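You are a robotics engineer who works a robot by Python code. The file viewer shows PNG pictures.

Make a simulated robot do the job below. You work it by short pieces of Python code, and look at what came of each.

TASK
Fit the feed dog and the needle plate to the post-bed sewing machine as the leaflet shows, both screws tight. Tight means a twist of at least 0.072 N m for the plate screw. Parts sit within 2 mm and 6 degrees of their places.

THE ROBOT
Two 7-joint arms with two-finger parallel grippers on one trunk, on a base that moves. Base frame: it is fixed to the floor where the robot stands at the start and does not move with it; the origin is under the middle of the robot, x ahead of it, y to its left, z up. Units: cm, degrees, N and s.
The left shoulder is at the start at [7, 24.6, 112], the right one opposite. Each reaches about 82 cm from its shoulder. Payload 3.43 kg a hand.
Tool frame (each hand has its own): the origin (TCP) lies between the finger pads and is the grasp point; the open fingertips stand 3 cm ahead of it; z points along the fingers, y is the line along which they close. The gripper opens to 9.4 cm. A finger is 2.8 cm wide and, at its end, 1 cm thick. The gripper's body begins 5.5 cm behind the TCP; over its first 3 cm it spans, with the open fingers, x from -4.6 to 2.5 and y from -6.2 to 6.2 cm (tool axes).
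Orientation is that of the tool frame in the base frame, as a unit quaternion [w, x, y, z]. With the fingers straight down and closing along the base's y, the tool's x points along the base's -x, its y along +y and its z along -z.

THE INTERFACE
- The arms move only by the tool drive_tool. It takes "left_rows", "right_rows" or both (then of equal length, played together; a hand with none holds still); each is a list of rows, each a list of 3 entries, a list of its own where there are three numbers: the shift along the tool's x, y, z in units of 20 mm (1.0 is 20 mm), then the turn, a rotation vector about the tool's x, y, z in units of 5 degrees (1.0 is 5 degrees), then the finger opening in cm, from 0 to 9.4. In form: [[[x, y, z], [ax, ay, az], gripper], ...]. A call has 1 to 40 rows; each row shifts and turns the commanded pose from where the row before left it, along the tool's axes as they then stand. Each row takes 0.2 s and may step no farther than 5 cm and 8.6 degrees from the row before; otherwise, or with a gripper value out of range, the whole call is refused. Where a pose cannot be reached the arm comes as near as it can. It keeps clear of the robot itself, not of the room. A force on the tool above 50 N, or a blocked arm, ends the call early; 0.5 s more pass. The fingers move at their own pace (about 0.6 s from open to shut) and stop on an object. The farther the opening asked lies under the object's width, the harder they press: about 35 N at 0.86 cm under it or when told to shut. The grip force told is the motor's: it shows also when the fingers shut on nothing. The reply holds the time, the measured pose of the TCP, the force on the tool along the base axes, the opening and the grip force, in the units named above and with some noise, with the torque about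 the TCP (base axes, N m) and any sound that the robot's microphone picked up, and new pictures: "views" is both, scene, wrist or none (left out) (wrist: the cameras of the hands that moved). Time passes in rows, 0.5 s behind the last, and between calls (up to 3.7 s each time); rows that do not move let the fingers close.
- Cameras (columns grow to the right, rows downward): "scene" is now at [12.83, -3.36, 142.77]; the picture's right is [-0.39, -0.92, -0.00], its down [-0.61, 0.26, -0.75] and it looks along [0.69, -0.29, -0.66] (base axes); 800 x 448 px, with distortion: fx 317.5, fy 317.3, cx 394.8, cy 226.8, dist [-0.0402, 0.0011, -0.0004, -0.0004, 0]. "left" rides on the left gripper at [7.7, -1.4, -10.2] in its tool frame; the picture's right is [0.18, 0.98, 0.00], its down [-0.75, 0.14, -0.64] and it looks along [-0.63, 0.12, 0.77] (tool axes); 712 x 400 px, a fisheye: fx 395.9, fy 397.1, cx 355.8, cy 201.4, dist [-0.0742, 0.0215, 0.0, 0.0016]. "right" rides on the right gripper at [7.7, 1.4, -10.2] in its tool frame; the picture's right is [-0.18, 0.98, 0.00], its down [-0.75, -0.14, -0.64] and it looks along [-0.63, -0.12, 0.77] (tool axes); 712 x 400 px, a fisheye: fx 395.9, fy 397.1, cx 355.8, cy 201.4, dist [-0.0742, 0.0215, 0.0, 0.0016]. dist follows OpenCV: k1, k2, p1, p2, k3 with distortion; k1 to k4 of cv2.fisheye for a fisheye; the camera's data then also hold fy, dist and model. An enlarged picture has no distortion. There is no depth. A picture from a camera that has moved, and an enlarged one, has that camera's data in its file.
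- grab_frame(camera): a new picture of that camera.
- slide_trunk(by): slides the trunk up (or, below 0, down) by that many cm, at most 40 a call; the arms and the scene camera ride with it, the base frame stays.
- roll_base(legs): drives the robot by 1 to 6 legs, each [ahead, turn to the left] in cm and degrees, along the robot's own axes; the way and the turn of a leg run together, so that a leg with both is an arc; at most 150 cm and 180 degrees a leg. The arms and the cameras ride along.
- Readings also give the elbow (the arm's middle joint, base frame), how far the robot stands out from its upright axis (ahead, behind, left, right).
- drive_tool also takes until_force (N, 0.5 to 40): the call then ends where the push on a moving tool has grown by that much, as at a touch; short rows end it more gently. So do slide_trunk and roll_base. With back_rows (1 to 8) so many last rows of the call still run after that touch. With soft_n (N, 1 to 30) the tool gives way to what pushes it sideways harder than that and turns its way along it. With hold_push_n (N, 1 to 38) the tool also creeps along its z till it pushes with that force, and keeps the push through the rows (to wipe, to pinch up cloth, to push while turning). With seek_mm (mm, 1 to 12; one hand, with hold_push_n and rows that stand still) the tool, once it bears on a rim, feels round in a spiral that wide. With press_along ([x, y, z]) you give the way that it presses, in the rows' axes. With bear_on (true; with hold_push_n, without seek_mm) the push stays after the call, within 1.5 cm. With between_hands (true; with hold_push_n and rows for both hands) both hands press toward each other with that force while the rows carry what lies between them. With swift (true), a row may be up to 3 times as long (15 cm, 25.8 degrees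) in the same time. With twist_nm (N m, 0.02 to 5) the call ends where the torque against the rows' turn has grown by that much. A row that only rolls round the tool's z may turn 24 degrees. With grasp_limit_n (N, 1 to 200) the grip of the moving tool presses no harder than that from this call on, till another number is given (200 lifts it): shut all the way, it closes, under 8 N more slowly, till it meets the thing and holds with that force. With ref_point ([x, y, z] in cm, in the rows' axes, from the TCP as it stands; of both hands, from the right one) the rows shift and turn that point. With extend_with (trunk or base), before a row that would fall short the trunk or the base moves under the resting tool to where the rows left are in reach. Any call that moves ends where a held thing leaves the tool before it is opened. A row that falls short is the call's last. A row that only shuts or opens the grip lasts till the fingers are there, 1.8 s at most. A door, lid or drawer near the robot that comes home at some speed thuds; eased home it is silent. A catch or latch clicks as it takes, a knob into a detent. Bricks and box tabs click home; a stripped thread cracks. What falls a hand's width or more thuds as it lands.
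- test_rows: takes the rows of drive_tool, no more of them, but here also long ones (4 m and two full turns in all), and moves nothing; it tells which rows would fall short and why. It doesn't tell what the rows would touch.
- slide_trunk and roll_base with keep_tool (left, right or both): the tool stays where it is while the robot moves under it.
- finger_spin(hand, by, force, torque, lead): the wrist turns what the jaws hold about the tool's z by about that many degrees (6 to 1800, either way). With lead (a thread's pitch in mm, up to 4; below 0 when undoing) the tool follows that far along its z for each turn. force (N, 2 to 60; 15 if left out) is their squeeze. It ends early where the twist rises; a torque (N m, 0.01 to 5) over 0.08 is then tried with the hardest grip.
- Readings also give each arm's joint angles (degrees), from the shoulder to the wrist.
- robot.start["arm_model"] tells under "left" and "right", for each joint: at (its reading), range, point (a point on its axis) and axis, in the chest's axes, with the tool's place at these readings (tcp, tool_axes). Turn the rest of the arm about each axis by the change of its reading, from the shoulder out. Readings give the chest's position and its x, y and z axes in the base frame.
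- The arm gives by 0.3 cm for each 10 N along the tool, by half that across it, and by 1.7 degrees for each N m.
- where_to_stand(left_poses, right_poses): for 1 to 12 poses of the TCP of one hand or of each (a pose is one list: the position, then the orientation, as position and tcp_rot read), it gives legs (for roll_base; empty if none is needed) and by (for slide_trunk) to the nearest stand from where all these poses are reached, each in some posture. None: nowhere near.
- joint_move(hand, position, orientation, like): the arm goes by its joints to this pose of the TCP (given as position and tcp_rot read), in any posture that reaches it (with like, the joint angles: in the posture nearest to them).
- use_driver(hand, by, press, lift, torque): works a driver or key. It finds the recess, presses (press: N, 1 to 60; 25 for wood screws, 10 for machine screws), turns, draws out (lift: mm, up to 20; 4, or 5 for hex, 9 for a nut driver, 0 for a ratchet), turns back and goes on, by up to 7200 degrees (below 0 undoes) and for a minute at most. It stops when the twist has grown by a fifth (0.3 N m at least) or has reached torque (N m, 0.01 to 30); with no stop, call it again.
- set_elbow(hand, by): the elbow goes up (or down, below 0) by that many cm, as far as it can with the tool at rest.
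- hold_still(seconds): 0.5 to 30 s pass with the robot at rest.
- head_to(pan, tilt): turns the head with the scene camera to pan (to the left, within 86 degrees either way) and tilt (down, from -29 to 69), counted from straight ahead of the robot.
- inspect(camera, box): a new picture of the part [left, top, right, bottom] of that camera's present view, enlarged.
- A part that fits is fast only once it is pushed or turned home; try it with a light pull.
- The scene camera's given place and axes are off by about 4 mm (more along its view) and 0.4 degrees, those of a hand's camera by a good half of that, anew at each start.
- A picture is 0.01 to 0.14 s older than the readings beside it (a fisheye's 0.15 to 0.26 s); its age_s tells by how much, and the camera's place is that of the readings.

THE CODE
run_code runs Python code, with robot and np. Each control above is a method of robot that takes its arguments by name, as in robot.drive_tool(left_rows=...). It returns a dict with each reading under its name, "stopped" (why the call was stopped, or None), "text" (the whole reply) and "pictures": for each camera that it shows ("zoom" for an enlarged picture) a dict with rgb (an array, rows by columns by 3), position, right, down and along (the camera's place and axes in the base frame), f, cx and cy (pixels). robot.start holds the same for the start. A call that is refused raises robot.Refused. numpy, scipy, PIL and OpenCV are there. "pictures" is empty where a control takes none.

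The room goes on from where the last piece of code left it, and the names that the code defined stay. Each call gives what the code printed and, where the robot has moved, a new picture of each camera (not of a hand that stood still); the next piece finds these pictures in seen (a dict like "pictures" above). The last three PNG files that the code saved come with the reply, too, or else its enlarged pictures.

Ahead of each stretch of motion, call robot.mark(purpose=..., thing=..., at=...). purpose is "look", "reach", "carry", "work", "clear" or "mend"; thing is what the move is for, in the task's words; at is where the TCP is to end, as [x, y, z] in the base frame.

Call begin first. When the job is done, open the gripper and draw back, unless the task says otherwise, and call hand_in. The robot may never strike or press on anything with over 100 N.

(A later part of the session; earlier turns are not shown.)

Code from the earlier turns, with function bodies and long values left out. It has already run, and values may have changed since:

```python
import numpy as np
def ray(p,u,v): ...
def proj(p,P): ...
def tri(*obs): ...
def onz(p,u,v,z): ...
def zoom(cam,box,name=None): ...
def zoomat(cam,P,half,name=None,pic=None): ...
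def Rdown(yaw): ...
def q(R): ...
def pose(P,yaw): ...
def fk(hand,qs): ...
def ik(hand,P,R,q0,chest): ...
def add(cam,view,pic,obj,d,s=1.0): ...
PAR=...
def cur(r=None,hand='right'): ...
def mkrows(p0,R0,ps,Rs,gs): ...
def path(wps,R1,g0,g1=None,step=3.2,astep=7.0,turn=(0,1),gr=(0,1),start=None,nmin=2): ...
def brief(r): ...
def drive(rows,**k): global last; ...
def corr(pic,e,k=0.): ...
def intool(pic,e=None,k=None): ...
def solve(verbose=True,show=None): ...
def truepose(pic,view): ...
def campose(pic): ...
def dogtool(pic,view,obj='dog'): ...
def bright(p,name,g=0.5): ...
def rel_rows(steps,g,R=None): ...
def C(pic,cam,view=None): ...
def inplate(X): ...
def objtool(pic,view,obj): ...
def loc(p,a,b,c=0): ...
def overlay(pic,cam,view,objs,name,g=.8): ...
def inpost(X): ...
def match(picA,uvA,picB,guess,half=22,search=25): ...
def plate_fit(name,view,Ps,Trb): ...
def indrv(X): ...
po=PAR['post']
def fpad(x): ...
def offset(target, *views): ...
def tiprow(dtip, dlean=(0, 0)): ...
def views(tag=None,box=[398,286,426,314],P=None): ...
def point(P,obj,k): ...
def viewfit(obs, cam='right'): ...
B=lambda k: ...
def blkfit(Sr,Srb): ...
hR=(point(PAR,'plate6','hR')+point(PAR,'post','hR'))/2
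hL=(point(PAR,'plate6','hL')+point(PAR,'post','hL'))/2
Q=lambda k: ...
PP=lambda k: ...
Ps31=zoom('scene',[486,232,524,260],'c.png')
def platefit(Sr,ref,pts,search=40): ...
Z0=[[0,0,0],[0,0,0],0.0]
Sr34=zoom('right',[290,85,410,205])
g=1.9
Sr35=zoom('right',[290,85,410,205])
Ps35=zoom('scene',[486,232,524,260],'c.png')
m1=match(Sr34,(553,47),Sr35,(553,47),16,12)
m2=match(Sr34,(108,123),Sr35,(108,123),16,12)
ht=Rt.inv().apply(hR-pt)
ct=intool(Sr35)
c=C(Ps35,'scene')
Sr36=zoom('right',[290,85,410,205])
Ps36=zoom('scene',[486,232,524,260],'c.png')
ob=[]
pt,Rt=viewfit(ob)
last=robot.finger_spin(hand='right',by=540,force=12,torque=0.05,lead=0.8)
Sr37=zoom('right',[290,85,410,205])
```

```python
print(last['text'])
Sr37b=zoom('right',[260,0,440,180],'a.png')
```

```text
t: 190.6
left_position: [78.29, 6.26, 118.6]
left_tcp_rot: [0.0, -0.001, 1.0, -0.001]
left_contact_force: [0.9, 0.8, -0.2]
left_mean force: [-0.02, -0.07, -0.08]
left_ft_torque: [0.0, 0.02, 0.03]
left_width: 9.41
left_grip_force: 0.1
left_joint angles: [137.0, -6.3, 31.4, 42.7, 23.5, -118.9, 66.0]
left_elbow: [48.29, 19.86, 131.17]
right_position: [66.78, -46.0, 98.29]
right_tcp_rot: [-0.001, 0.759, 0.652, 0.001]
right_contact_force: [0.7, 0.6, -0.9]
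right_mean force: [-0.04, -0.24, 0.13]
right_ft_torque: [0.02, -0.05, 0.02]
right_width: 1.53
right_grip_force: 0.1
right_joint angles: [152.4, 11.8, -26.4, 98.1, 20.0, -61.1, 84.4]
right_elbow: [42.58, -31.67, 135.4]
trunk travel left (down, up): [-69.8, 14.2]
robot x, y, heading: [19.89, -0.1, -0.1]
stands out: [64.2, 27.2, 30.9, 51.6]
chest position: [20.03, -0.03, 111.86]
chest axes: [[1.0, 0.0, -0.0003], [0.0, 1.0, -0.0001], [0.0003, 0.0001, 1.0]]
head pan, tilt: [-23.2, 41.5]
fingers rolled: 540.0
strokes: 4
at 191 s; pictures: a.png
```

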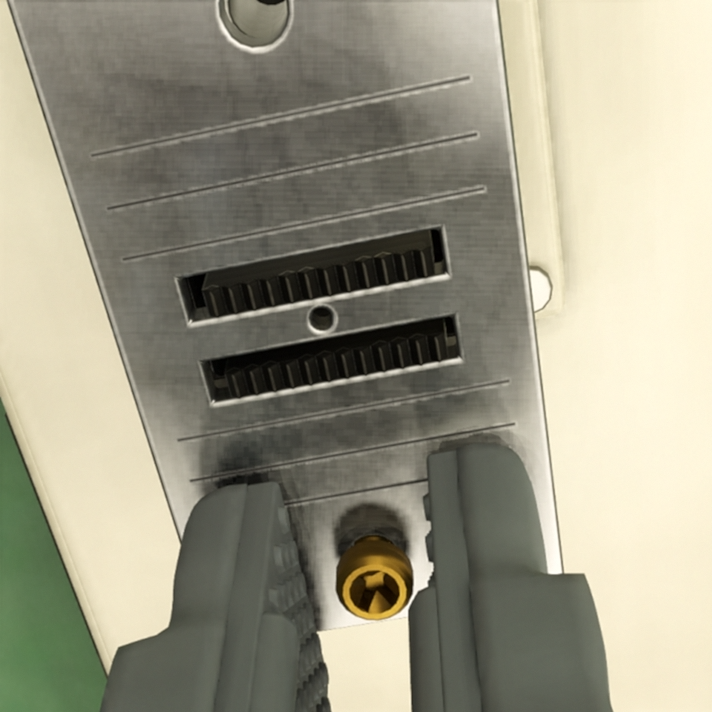

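```python
p6={**PAR['plate'],**PAR['plate6']};L6=lambda a,b:loc(p6,a,b)
ob=[(Sr37b,L6(a,b),uv,1.5) for (a,b),uv in (((0,0),(322,318)),((0,2.9),(254,9)),((-1.38,.70),(176,277)),((1.38,.70),(444,225)),((-1.38,.2),(189,327)),((1.38,.2),(450,277)),((-1.38,-.2),(199,360)),((1.38,-.2),(457,312)),((-1.38,-.70),(211,406)),((1.38,-.70),(462,359)))]
pt37,Rt37=viewfit(ob)
def headh(pic,uv,pt,Rt,H):
    o,r=ray(intool(pic),*uv);o=pt+Rt.apply(o);r=Rt.apply(r)
    t=np.dot(H[:2]-o[:2],r[:2])/np.dot(r[:2],r[:2]);X=o+t*r;return X-np.array([H[0],H[1],p6['z']])
print('hole in tool',Rt37.inv().apply(hR-pt37))
print('after',headh(Sr37,(382,370),pt37,Rt37,PP('hR')))
print('before',headh(Sr36,(368,381),pt,Rt,PP('hR')))
```

```text
view err [-0.029 -0.006  0.237 -0.024 -0.042  0.088] res [-0.   0.7  1.1  0.3  0.2 -0.3 -1.3  0.9  0.3 -2.  -0.3 -0.7  0.4  0.3 -1.1  1.4  0.5 -1.2  0.2  0.6]
hole in tool [0.052 0.03  3.295]
after [ 0.004 -0.001  0.725]
before [-0.008  0.003  0.832]
at 191 s; pictures: none, as the robot has not moved
```

```python
RS2=Rdown(-98.6);spl=point(PAR,'scr','l')
p0=np.array([66.74,-46.0,98.27]);R0=cur()[1]
rows1=rel_rows([[0,0,.6],[0,0,1.3]],[1.9,2.1])
tgt=spl+[0,0,2.45]
rows2=path([[67.3,-42.5,102],[69.9,-29,99.5],[71.2,-21,91],[tgt[0],tgt[1]-.03,86],tgt],RS2,2.1,2.1,start=(p0+[0,0,1.9],R0),step=3.0)
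S2=[[[0,0,0],[0,0,0],2.1]]*2
print(len(rows2),robot.test_rows(right_rows=rows1+rows2)['text'])
robot.mark(purpose='reach',thing='second plate screw',at=tgt.tolist())
drive(rows1+rows2+S2)
Sr38=zoom('right',[300,85,410,195],'a.png')
Ps38=zoom('scene',[486,232,524,260],'c.png')
```

```text
18 every row is in reach
t 195.1 p [ 71.33 -20.36  82.72] yaw -98.60 lean [0.087 0.075] F [-1.5, -1.3, 0.1] T [0.0, 0.01, 0.01] w 2.13 g 0.1 stop None
   right_mean force: [0.3, -0.53, -0.17] | right_joint angles: [130.7, -11.2, -1.7, 97.8, 25.8, -38.8, 102.9] | right joints allow a turn about the tool's z of: [50.0, -340.0]
at 195 s; pictures: scene, right, a.png, c.png
```

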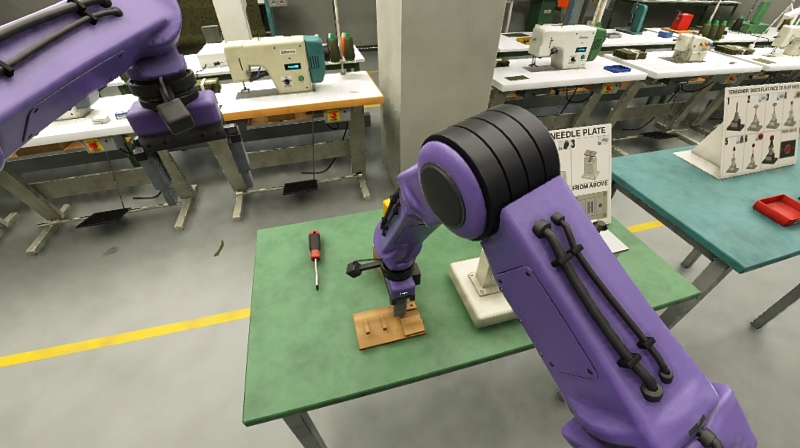

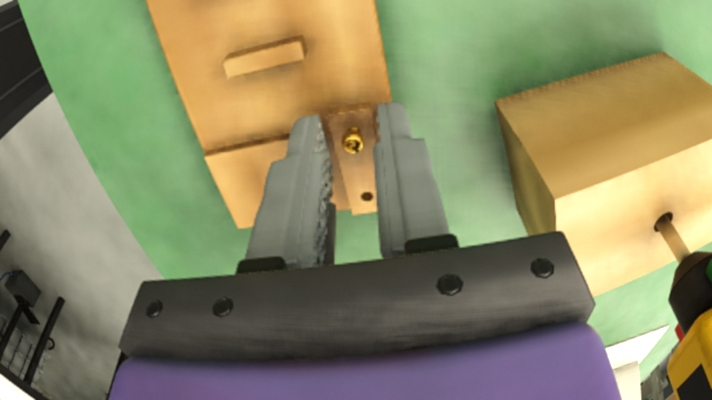

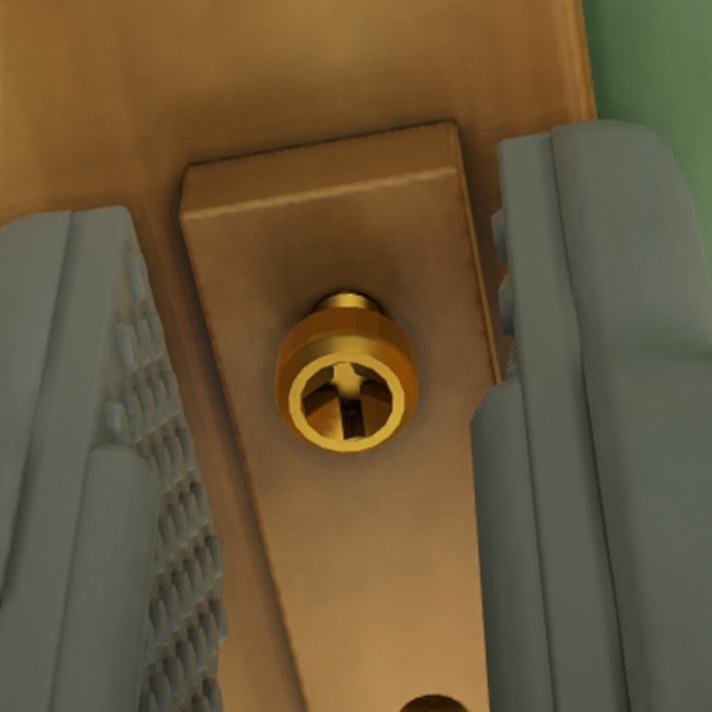

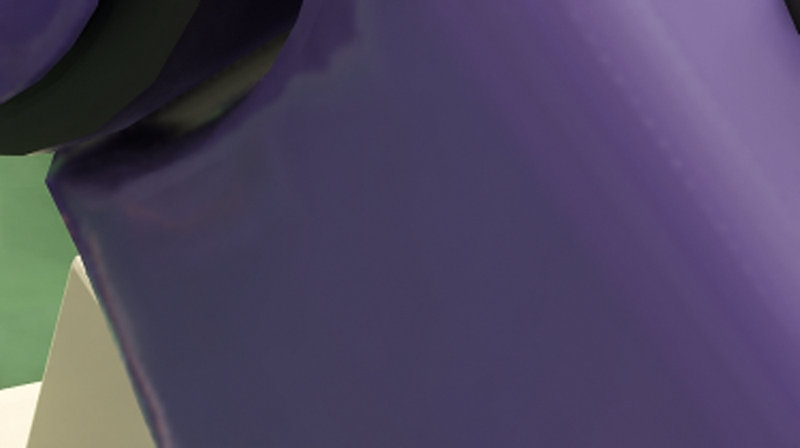

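```python
Sr38b=zoom('right',[335,130,405,240],'a.png')
pt,Rt=viewfit([(Sr38,B('nLt'),(181,217),2.5),(Sr38,B('fLt'),(459,170),2.5),(Sr38,B('nLb'),(187,166),2.5),(Sr38,B('fLb'),(455,121),2.5),(Sr38,spl,(346,403),1.5)])
print(pt,Rt.inv().apply(spl-pt),np.degrees(Rt.apply([0,0,1])[:2]))
for z in (2.4,2.45,2.5,2.55): print(onz(intool(Sr38),346,403,z))
```

```text
view err [ 0.081  0.017  0.02  -0.01   0.033 -0.026] res [ 0.2 -0.3 -0.9 -0.5  0.1  0.4 -0.7 -0.2  0.9  0.3]
[ 71.291 -20.384  82.75 ] [0.038 0.009 2.546] [0.193 0.055]
[0.133 0.019 2.4  ]
[0.102 0.013 2.45 ]
[0.072 0.007 2.5  ]
[0.041 0.001 2.55 ]
at 195 s; pictures: a.png
```

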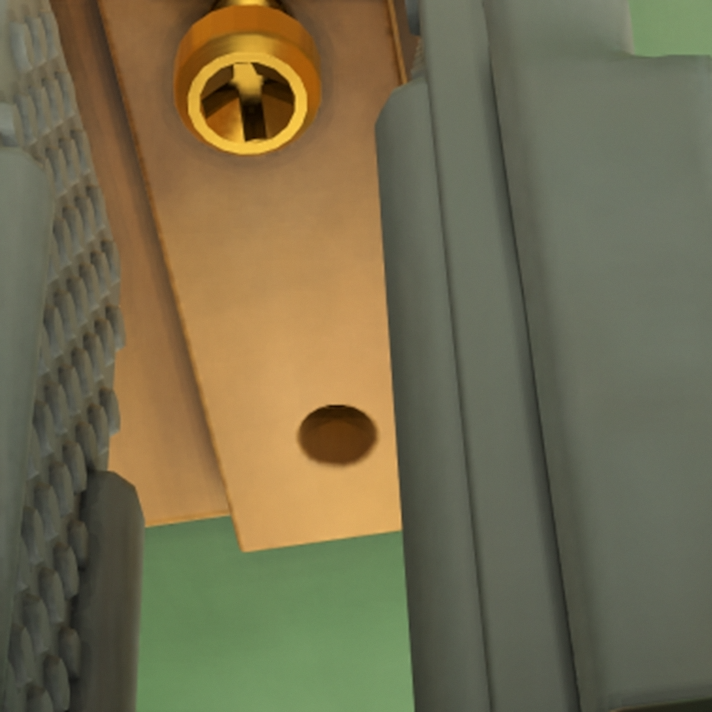

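```python
drive([[[0,0,0.05],[0,0,0],1.9],Z0,Z0,Z0],grasp_limit_n=15)
Sr39=zoom('right',[300,85,410,195]);bright(Sr39,'a.png',.7)
```

```text
t 196.5 p [ 71.33 -20.27  82.74] yaw -98.60 lean [0.087 0.075] F [0.3, -0.7, 0.3] T [0.0, 0.01, 0.02] w 0.84 g 17.7 stop None
   right_mean force: [-0.23, 0.02, 0.34] | right_joint angles: [130.4, -11.2, -1.7, 97.5, 25.8, -38.8, 102.8] | right joints allow a turn about the tool's z of: [50.0, -340.0]
at 197 s; pictures: scene, right, a.png
```

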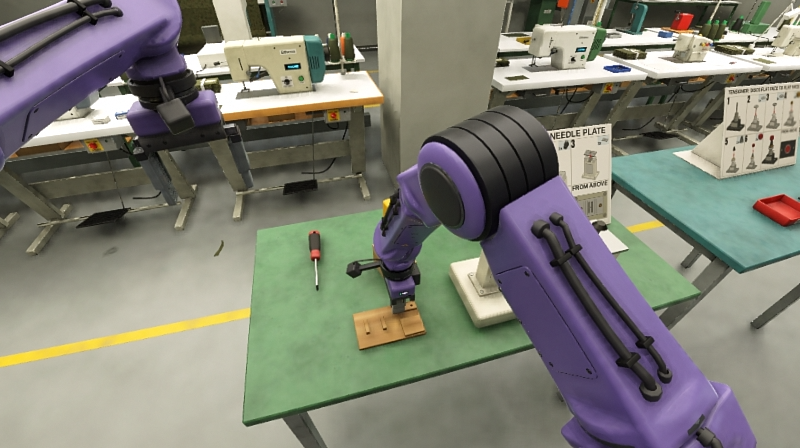

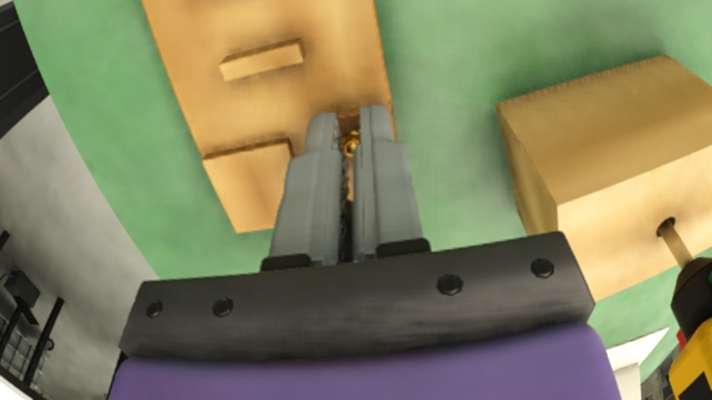

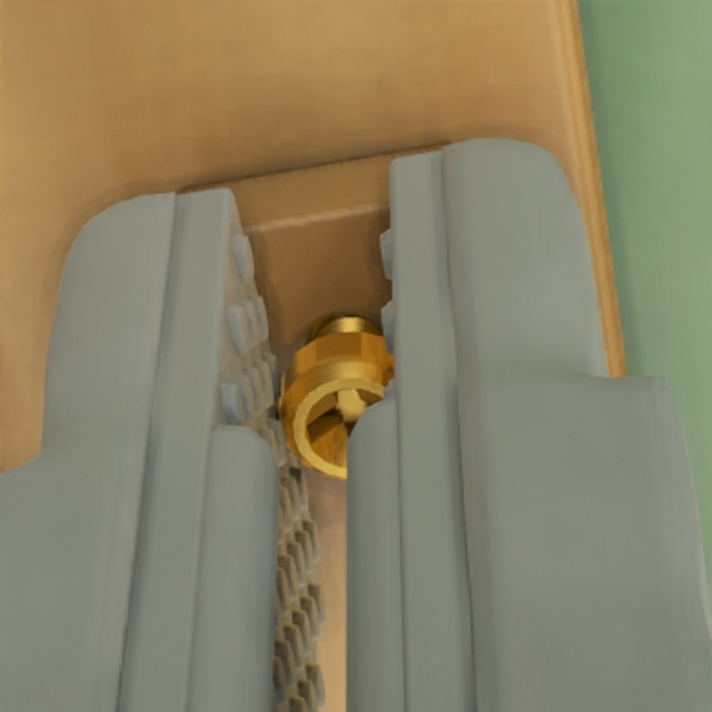

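```python
p0=np.array([71.31,-20.34,82.64]);R0=cur()[1]
rows1=rel_rows([[0,0,.4],[0,0,.8],[0,0,1.2]],0)
tgt=hL+[0,0.02,4.35]
rows2=path([[71.2,-20.8,90],[70.0,-27,99.5],[67.9,-38,102.3],[tgt[0],tgt[1]+.08,100.6],tgt],RS2,0,0,start=(p0+[0,0,2.4],R0),step=3.0)
print(len(rows2),tgt,robot.test_rows(right_rows=rows1+rows2)['text'])
robot.mark(purpose='carry',thing='second plate screw',at=[hL[0],hL[1],98.25])
drive(rows1+rows2+[Z0,Z0])
Sr40=zoom('right',[290,85,410,205]);bright(Sr40,'a.png',.8)
Sr40b=zoom('right',[300,85,410,195],'b.png')
Ps40=zoom('scene',[482,232,524,262],'c.png')
```

```text
15 [ 67.566 -40.26   99.336] every row is in reach
t 200.7 p [ 67.48 -40.3   99.38] yaw -98.76 lean [-0.099 -0.236] F [-0.6, 0.1, 0.2] T [0.01, 0.0, 0.01] w 0.84 g 17.7 stop None
   right_mean force: [-0.15, -0.49, -0.62] | right_joint angles: [155.2, 7.4, -20.1, 102.1, 18.6, -60.9, 92.5] | right joints allow a turn about the tool's z of: [100.0, -330.0]
at 201 s; pictures: scene, right, a.png, b.png, c.png
```

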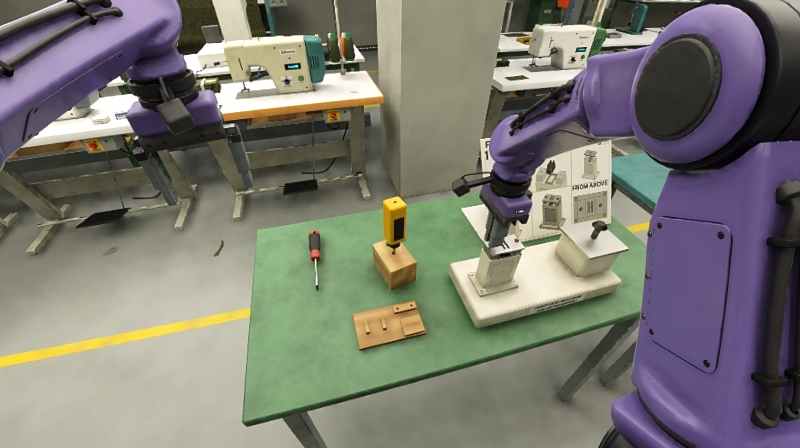

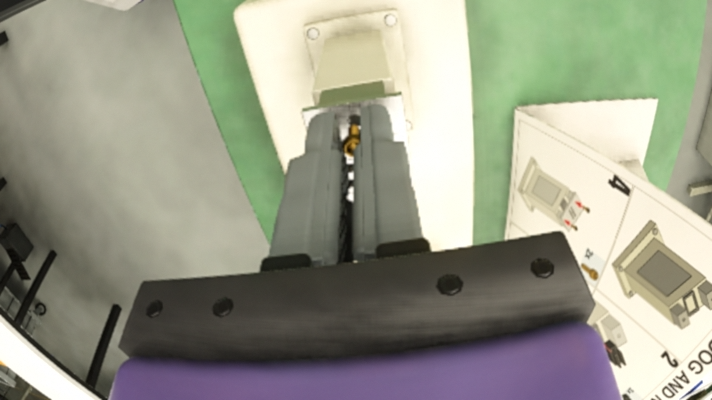

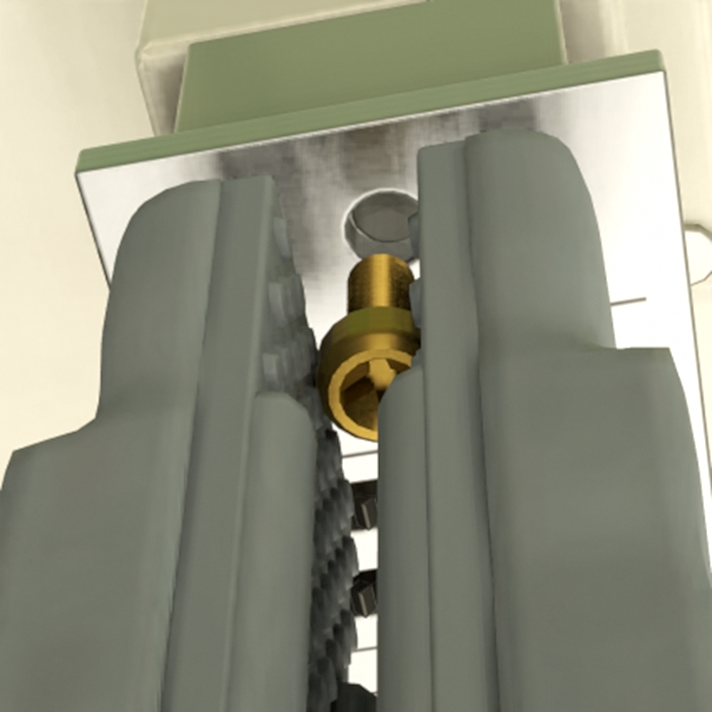

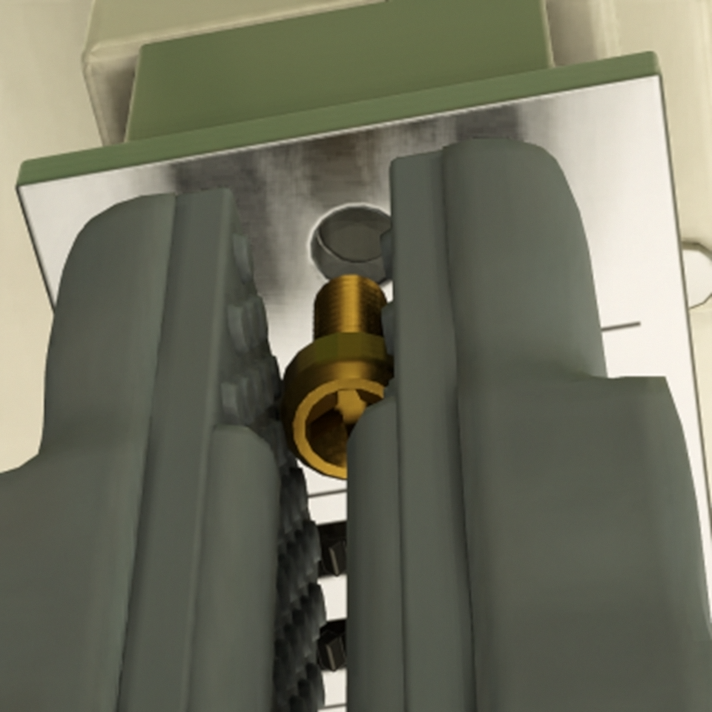

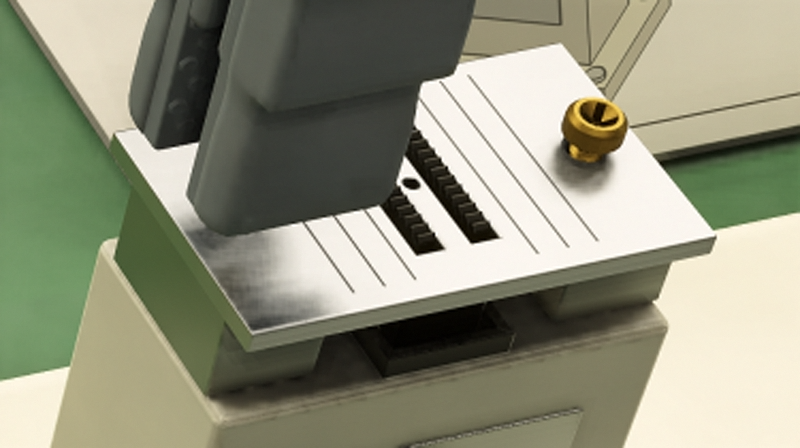

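```python
pt,Rt=viewfit([(Sr40b,Q('nL'),(17,186),1.5),(Sr40b,Q('fL'),(663,73),1.5),(Sr40b,Q('hL'),(356,245),2),(Sr40,Q('nL'),(76,173),1.5),(Sr40,Q('fL'),(665,69),1.5),(Sr40,Q('hL'),(386,227),2)])
print(pt,'hole in tool',Rt.inv().apply(hL-pt),'plate hole',Rt.inv().apply(Q('hL')-pt),np.degrees(Rt.apply([0,0,1])[:2]))
c=C(Ps40,'scene')
for sx,sy in ((1.39,0.5),(1.39,-0.5)): print(proj(c,pt+Rt.apply([sx,sy,3.0])))
print('seen (157,148)?, (187,197)')
print(proj(c,[Q('nL'),Q('nR'),Q('fR'),Q('c')]),'seen (251,333) (717,237) (561,42) (411,184)')
print('first head',onz(c,595,112,p6['z']+0.725)-PP('hR'))
ct=intool(Sr40b)
for z in (2.35,2.42,2.5):
    h=onz(ct,350,427.5,z);print(h,proj(ct,h+[0.23,0,1.5]))
```

```text
view err [-0.108  0.111 -0.09  -0.046 -0.078  0.106] res [-0.7 -1.4 -0.9  0.2  1.2  1.8 -0.8 -1.5  0.6  0.4  1.1  1.5]
[ 67.486 -40.298  99.44 ] hole in tool [0.047 0.079 4.454] plate hole [0.059 0.079 4.475] [-0.065 -0.202]
[[160.381 147.563]]
[[192.22 193.88]]
seen (157,148)?, (187,197)
[[252.778 336.178]
 [716.553 236.708]
 [560.626  43.671]
 [411.945 184.943]] seen (251,333) (717,237) (561,42) (411,184)
first head [0.069 0.008 1.09 ]
[-0.015  0.017  2.35 ] [[344.785 275.259]]
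[-0.059  0.009  2.42 ] [[344.811 276.023]]
[-0.109 -0.001  2.5  ] [[344.84  276.887]]
at 201 s; pictures: none, as the robot has not moved
```

```python
drive([[[0.035,0.033,0.11],[0,0,0],0.0],[[0,0,0.09],[0,0,0],0.0],Z0,Z0])
Sr41=zoom('right',[290,85,410,205]);bright(Sr41,'a.png',.8)
Ps41=zoom('scene',[482,232,524,262],'c.png')
ob=[]
for X,uv in ((Q('nL'),(76,173)),(Q('fL'),(665,69))):
    m,s=match(Sr40,uv,Sr41,uv,14,50);print(np.round(np.array(m)-uv,1),s);ob.append((Sr41,X,m,1.5))
pt,Rt=viewfit(ob);print(pt,'hole in tool',Rt.inv().apply(hL-pt))
```

```text
t 201.5 p [ 67.71 -40.1   98.92] yaw -98.76 lean [-0.099 -0.236] F [0.7, -0.1, 0.5] T [0.0, 0.02, 0.02] w 0.84 g 17.1 stop None
   right_mean force: [0.35, -0.3, -0.31] | right_joint angles: [154.6, 7.4, -19.9, 102.2, 18.5, -60.2, 92.3] | right joints allow a turn about the tool's z of: [100.0, -330.0]
[-23.6  48.7] 0.9864786863327026
[-6.8 46.2] 0.9903093576431274
view err [-0.027 -0.002  0.077  0.    -0.027  0.075] res [ 0.3 -1.2 -0.3  1.1]
[ 67.595 -40.25   98.862] hole in tool [-0.021 -0.037  3.876]
at 202 s; pictures: scene, right, a.png, c.png
```

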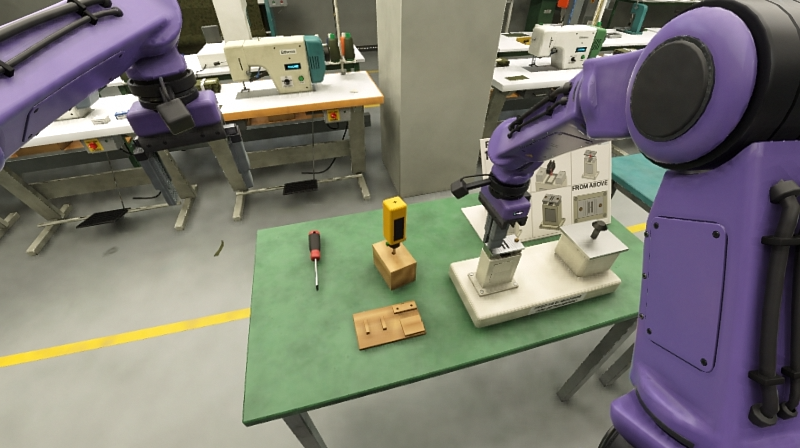

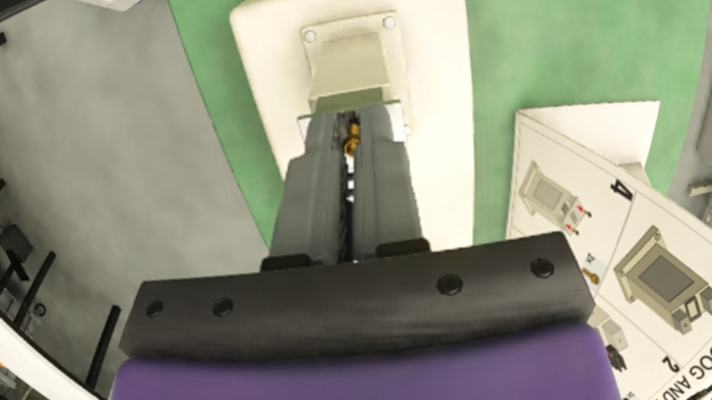

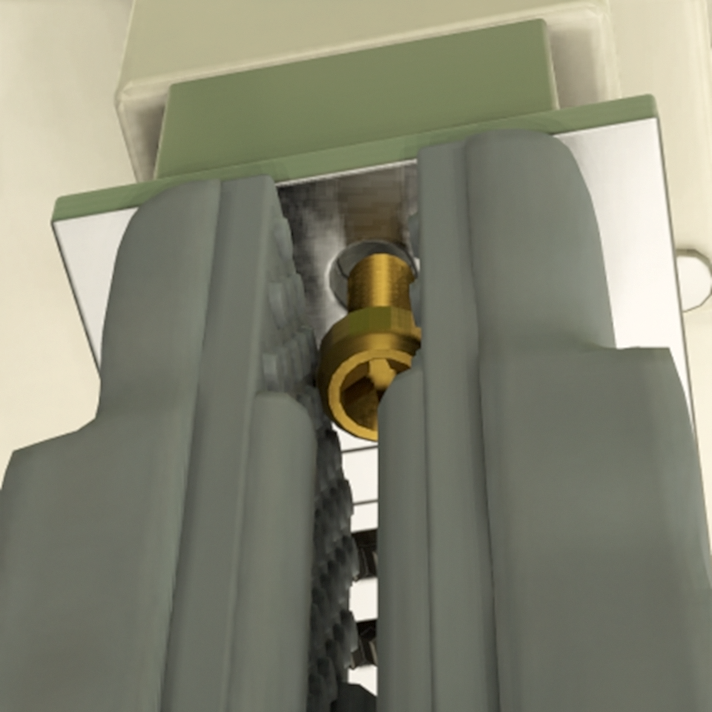

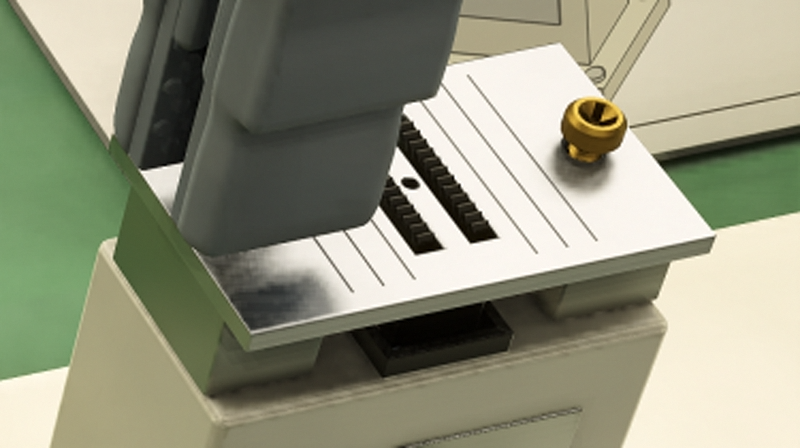

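```python
drive([[[0,-0.03,0.0],[0,0,0],0.0]]+[[[0,0,0.05],[0,0,0],0.0]]*6+[[[0,0,0.03],[0,0,0],0.0],Z0],until_force=2.5)
Sr42=zoom('right',[290,85,410,205]);bright(Sr42,'a.png',.8)
Ps42=zoom('scene',[482,232,524,262],'c.png')
ob=[]
for X,uv,gs in ((Q('nL'),(76,173),(40,255)),(Q('fL'),(665,69),(670,150))):
    m,s=match(Sr40,uv,Sr42,gs,14,40);print(np.round(np.array(m),1),s);ob.append((Sr42,X,m,1.5))
pt,Rt=viewfit(ob);print(pt,'hole in tool',Rt.inv().apply(hL-pt))
```

```text
t 203.8 p [ 67.57 -40.07  98.51] yaw -98.76 lean [-0.099 -0.236] F [-0.5, 1.2, 1.5] T [0.01, -0.03, -0.01] w 0.84 g 18.2 stop stopped in row 9 (right hand): the force on the tool changed by as much as was asked; the commanded pose now lies on the row's line, as far along as the tool got
   right_joint angles: [154.2, 7.5, -19.9, 102.4, 18.4, -59.5, 92.0] | right joints allow a turn about the tool's z of: [100.0, -330.0] | stopped in row 9 (right hand): the force on the tool changed by as much as was asked; the commanded pose now lies on the row's line, as far along as the tool got
[ 56.  255.5] 0.990759015083313
[675.3 148. ] 0.9918373823165894
view err [-0.051 -0.065  0.074  0.032 -0.045  0.111] res [ 0.2 -1.7 -0.3  1.6]
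[ 67.541 -40.211  98.407] hole in tool [-0.052  0.033  3.421]
at 204 s; pictures: scene, right, a.png, c.png
```

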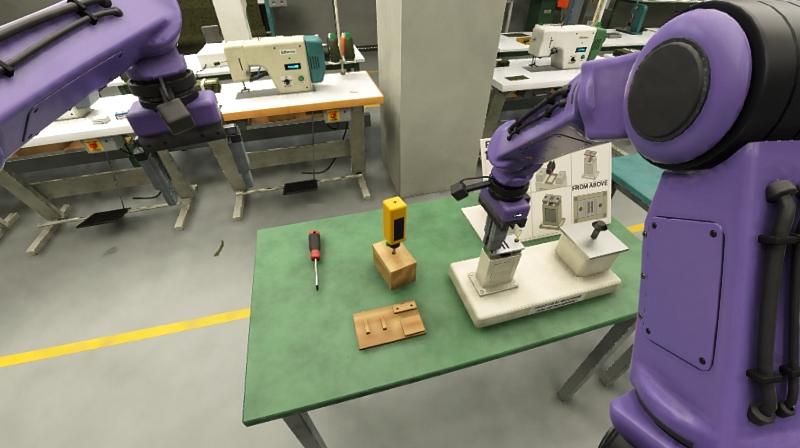

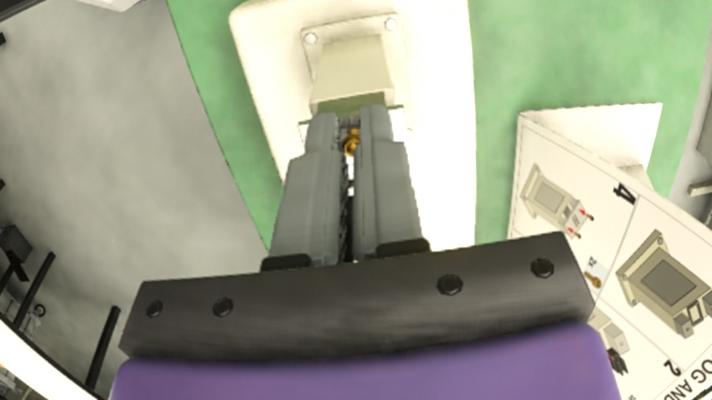

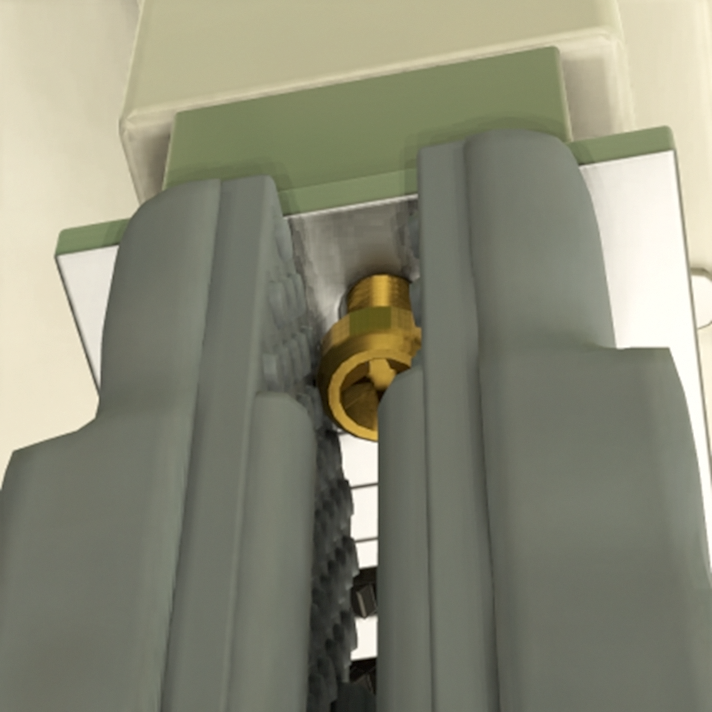

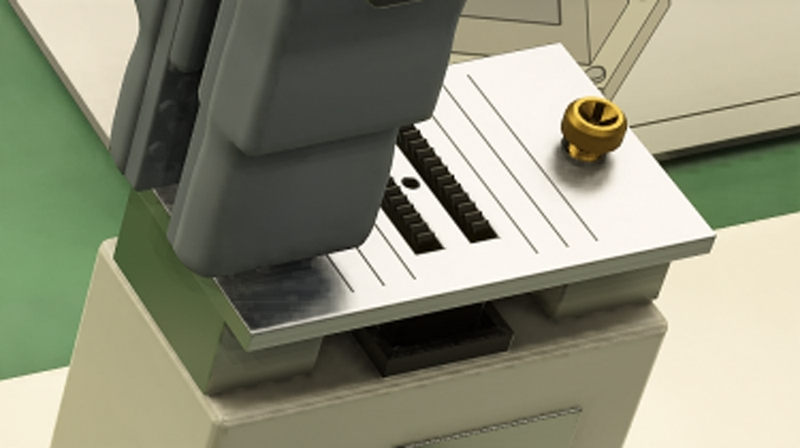

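```python
drive([[[-0.035,0.01,0.0],[0,0,0],0.0],[[0,0,0.04],[0,0,0],0.0],[[0,0,0.04],[0,0,0],0.0],[[0,0,0.03],[0,0,0],0.0],Z0,Z0],until_force=3)
Sr43=zoom('right',[290,85,410,205]);bright(Sr43,'a.png',.8)
Ps43=zoom('scene',[482,232,524,262],'c.png')
ob=[]
for X,uv,gs in ((Q('nL'),(76,173),(50,265)),(Q('fL'),(665,69),(675,155))):
    m,s=match(Sr40,uv,Sr43,gs,14,30);print(np.round(np.array(m),1),s);ob.append((Sr43,X,m,1.5))
pt,Rt=viewfit(ob);print(pt,'hole in tool',Rt.inv().apply(hL-pt))
```

```text
t 205.2 p [ 67.58 -40.26  98.25] yaw -98.76 lean [-0.099 -0.236] F [-1.0, -0.9, -0.4] T [-0.06, 0.01, -0.01] w 0.84 g 17.8 stop None
   right_mean force: [0.05, -0.56, 0.25] | right_joint angles: [154.0, 7.7, -19.9, 102.4, 18.3, -59.1, 91.8] | right joints allow a turn about the tool's z of: [100.0, -330.0]
[ 44.9 255.9] 0.9879447817802429
[674.1 146.4] 0.9840918183326721
view err [-0.056  0.115  0.219 -0.057 -0.038  0.098] res [ 0.8 -1.5 -0.9  1.6]
[ 67.54  -40.315  98.221] hole in tool [0.054 0.013 3.236]
at 205 s; pictures: scene, a.png, c.png
```

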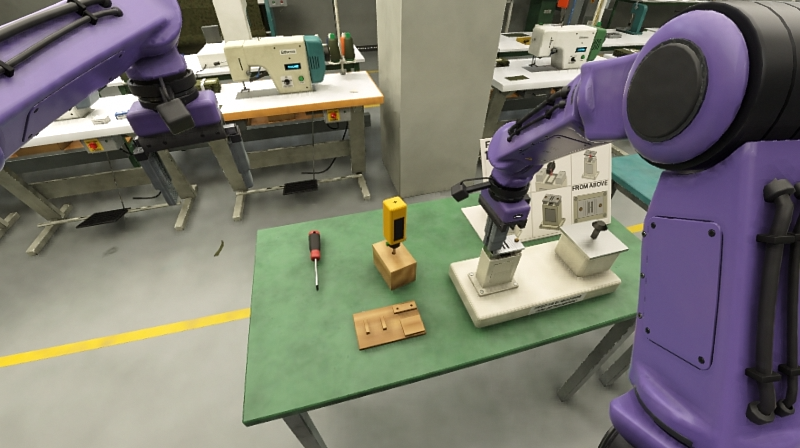

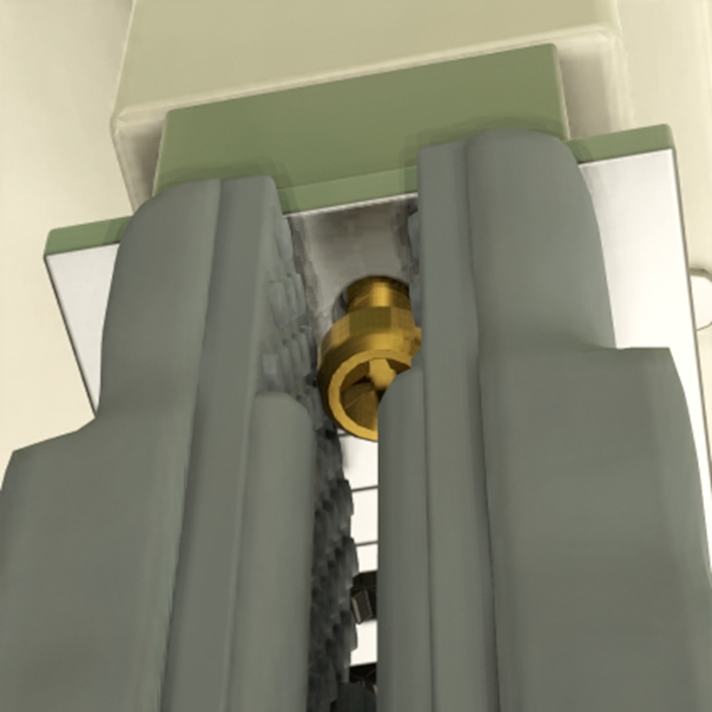

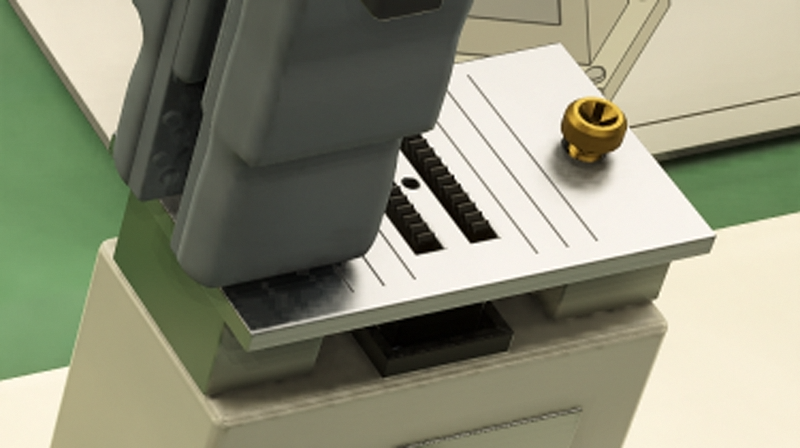

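```python
robot.mark(purpose='work',thing='second plate screw',at=[67.56,-40.28,98.15])
last=robot.finger_spin(hand='right',by=540,force=12,torque=0.05,lead=0.8);brief(last)
Sr44=zoom('right',[290,85,410,205]);bright(Sr44,'a.png',.8)
Ps44=zoom('scene',[482,232,524,262],'c.png')
```

```text
t 244.7 p [ 67.62 -40.29  98.11] yaw -134.82 lean [0.212 0.088] F [-0.3, -1.2, 0.9] T [0.04, 0.02, -0.02] w 1.52 g 0.0 stop the twist at the wrist rose to the torque asked for
   right_mean force: [-0.44, 0.28, 0.32] | right_joint angles: [146.8, -6.7, -30.9, 102.4, 44.0, -63.3, 111.6] | fingers rolled: 325.0 | strokes: 7 | stopped: the twist at the wrist rose to the torque asked for
at 245 s; pictures: scene, right, a.png, c.png
```

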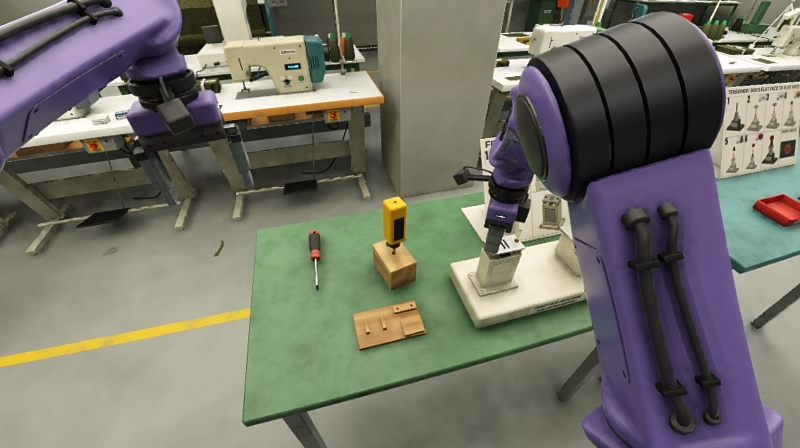

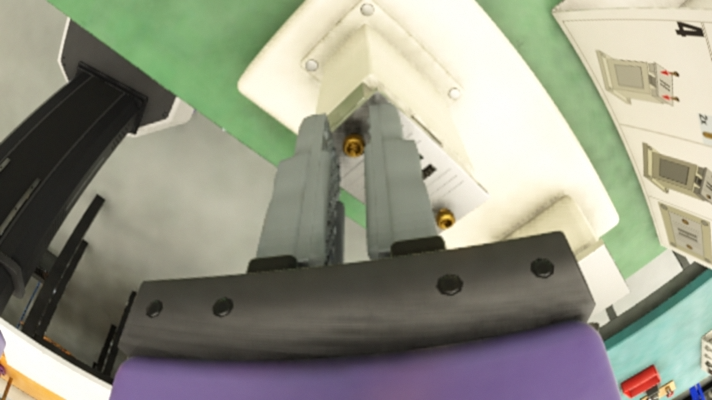

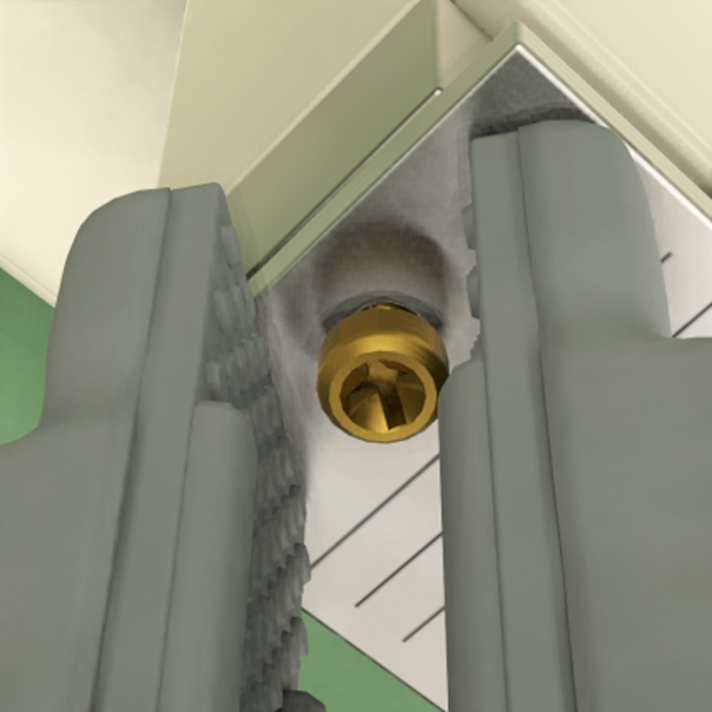

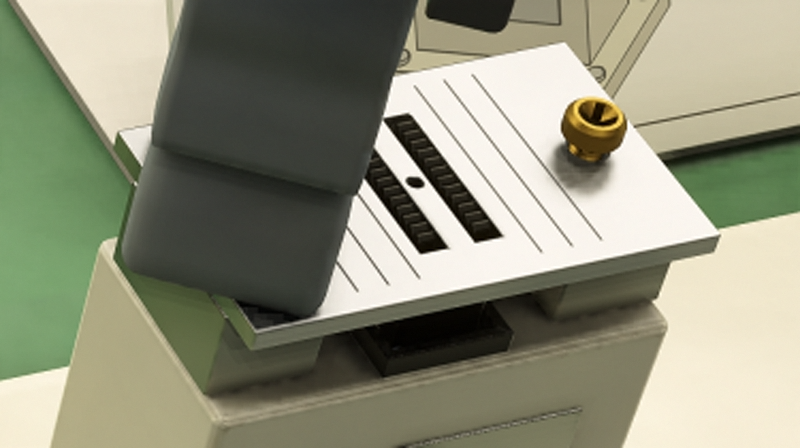

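```python
Sr44b=zoom('right',[320,70,500,250],'a.png')
c=C(Ps44,'scene')
for k,uv in dict(nL=(255,334),nR=(720,235),fR=(564,42),fL=(117,131),c=(415,182)).items(): print(k,inpost(onz(c,*uv,p6['z'])),inpost(Q(k)))
```

```text
nL [-2.186  3.787  0.365] [-2.173  3.821  0.328]
nR [-2.156 -3.845  0.365] [-2.174 -3.756  0.383]
fR [ 2.211 -3.863  0.365] [ 2.173 -3.756  0.401]
fL [2.206 3.763 0.365] [2.174 3.82  0.346]
c [ 0.03  -0.05   0.365] [-0.     0.032  0.365]
at 245 s; pictures: a.png
```

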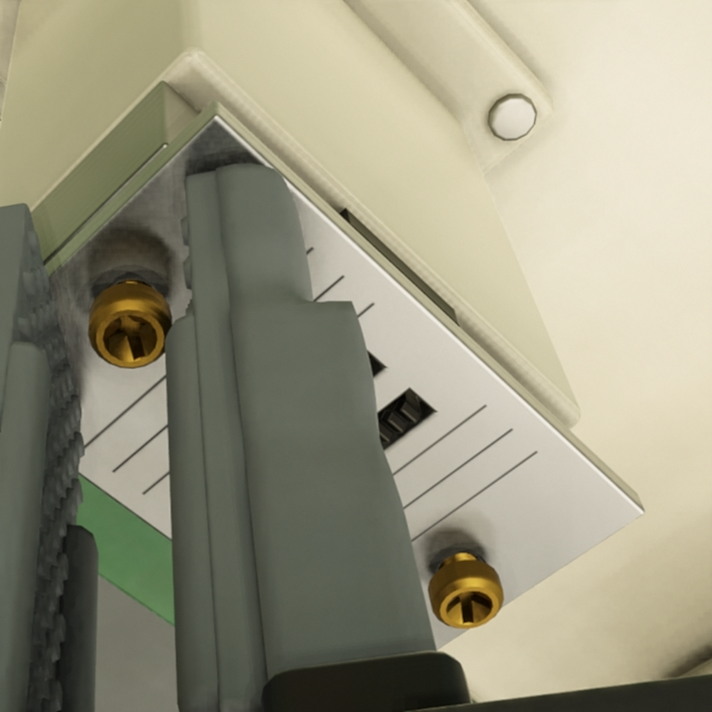

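```python
p7={**PAR['plate'],**PAR['plate6']};dxy=loc(po,0.015,-0.04)-loc(po,0,0);p7['x']=po['x']+dxy[0];p7['y']=po['y']+dxy[1];p7['yaw']=po['yaw'];p7['sa']=p7['sb']=0
L7=lambda a,b:loc(p7,a,b);w_,l_=p7['w'],p7['l']
pt,Rt=viewfit([(Sr44b,L7(w_,l_),(217,115),1),(Sr44b,L7(w_,-l_),(644,513),1),(Sr44b,PP('Lfo'),(166,144),1.5),(Sr44b,L7(1.38,-.70),(437,411),1.5),(Sr44b,L7(1.38,-.2),(411,387),1.5),(Sr44b,L7(1.38,.2),(386,366),1.5),(Sr44,L7(w_,l_),(519,46),1.5)])
print(pt,'hole in tool',Rt.inv().apply(hL-pt),np.degrees(Rt.apply([0,0,1])[:2]))
print('second',headh(Sr44,(383,396),pt,Rt,PP('hL')),'first',headh(Sr44b,(469,606),pt,Rt,PP('hR')))
```

```text
view err [ 0.02  -0.003 -0.051 -0.004 -0.007  0.022] res [ 0.1  0.6  0.1 -0.2 -1.1  0.1 -0.2  0.2 -1.   0.   0.7  0.8  0.7 -1.1]
[ 67.572 -40.255  98.092] hole in tool [-0.02   0.015  3.106] [-0.042  0.001]
second [ 0.005 -0.008  0.76 ] first [ 0.014 -0.01   0.683]
at 245 s; pictures: none, as the robot has not moved
```

```python
drive([Z0,Z0],grasp_limit_n=12)
drive([[[0,0,-0.04],[0,0,0],0.0]]*5+[Z0],until_force=3)
Sr45=zoom('right',[290,85,410,205]);bright(Sr45,'a.png',.8)
print(match(Sr44,(519,46),Sr45,(519,40),14,25))
```

```text
t 245.7 p [ 67.62 -40.29  98.12] yaw -134.97 lean [0.062 0.15 ] F [0.2, -0.7, -0.7] T [0.01, -0.04, 0.03] w 0.81 g 23.3 stop None
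   right_mean force: [-0.32, 0.17, 0.37] | right_joint angles: [146.8, -6.6, -30.9, 102.3, 44.0, -63.3, 111.6] | right joints allow a turn about the tool's z of: [70.0, -360.0]
t 247.0 p [ 67.62 -40.29  98.12] yaw -134.82 lean [0. 0.] F [-0.7, 0.7, 0.1] T [0.0, 0.03, 0.02] w 0.81 g 23.4 stop stopped in row 4 (right hand): the force on the tool changed by as much as was asked; the commanded pose now lies on the row's line, as far along as the tool got
   right_joint angles: [146.8, -6.6, -30.9, 102.3, 44.0, -63.4, 111.7] | right joints allow a turn about the tool's z of: [70.0, -360.0] | stopped in row 4 (right hand): the force on the tool changed by as much as was asked; the commanded pose now lies on the row's line, as far along as the tool got
((np.float64(519.212718039751), np.float64(45.05976540222764)), 0.9843831062316895)
at 247 s; pictures: scene, right, a.png
```

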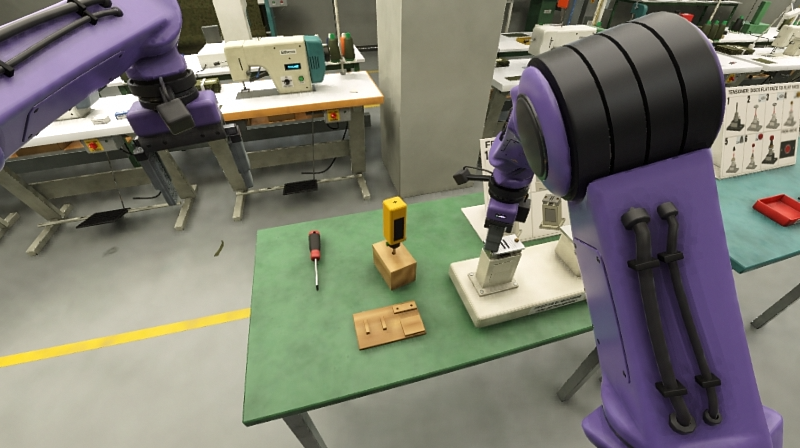

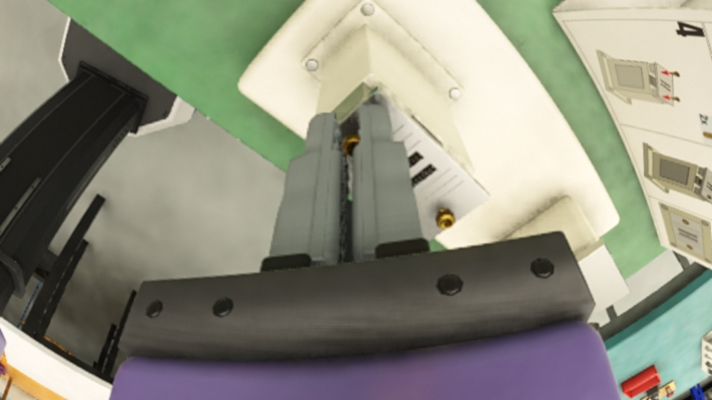

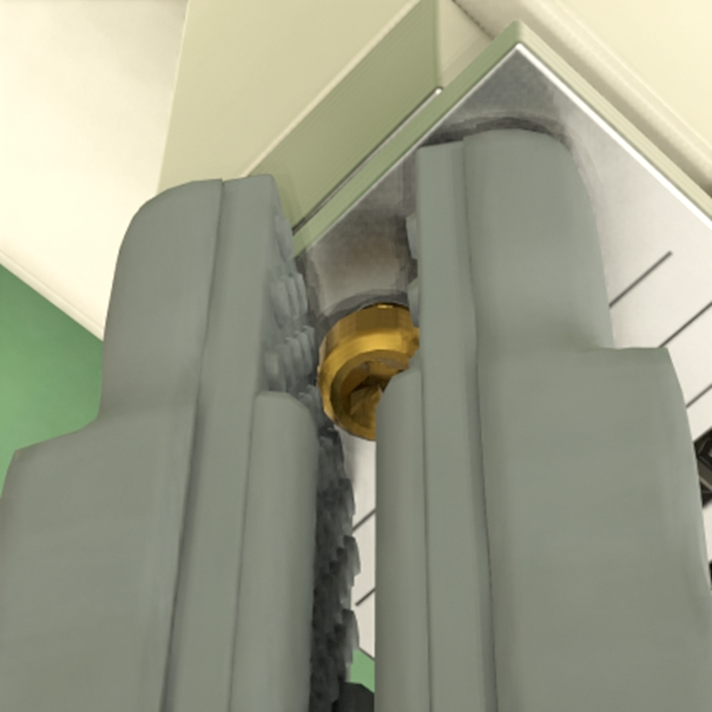

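```python
Vs45=zoom('scene',[365,192,425,292],'a.png')
Vl45=zoom('left',[15,0,165,100],'b.png')
for pic,cam in ((Vs45,'scene'),(Vl45,'left')):
    c=C(pic,cam,16 if cam=='left' else None);print(proj(c,[point(PAR,'drv','t'),point(PAR,'drv','b')]+[point(PAR,'pad',k) for k in ('tL','tR','bL','bR')]))
```

```text
[[391.243  48.658]
 [393.013 273.568]
 [387.741 129.739]
 [434.505 113.947]
 [388.722 224.05 ]
 [432.808 208.024]]
[[253.484 438.41 ]
 [524.762 359.409]
 [329.398 361.576]
 [255.608 352.379]
 [448.822 335.074]
 [386.931 327.126]]
at 247 s; pictures: a.png, b.png
```

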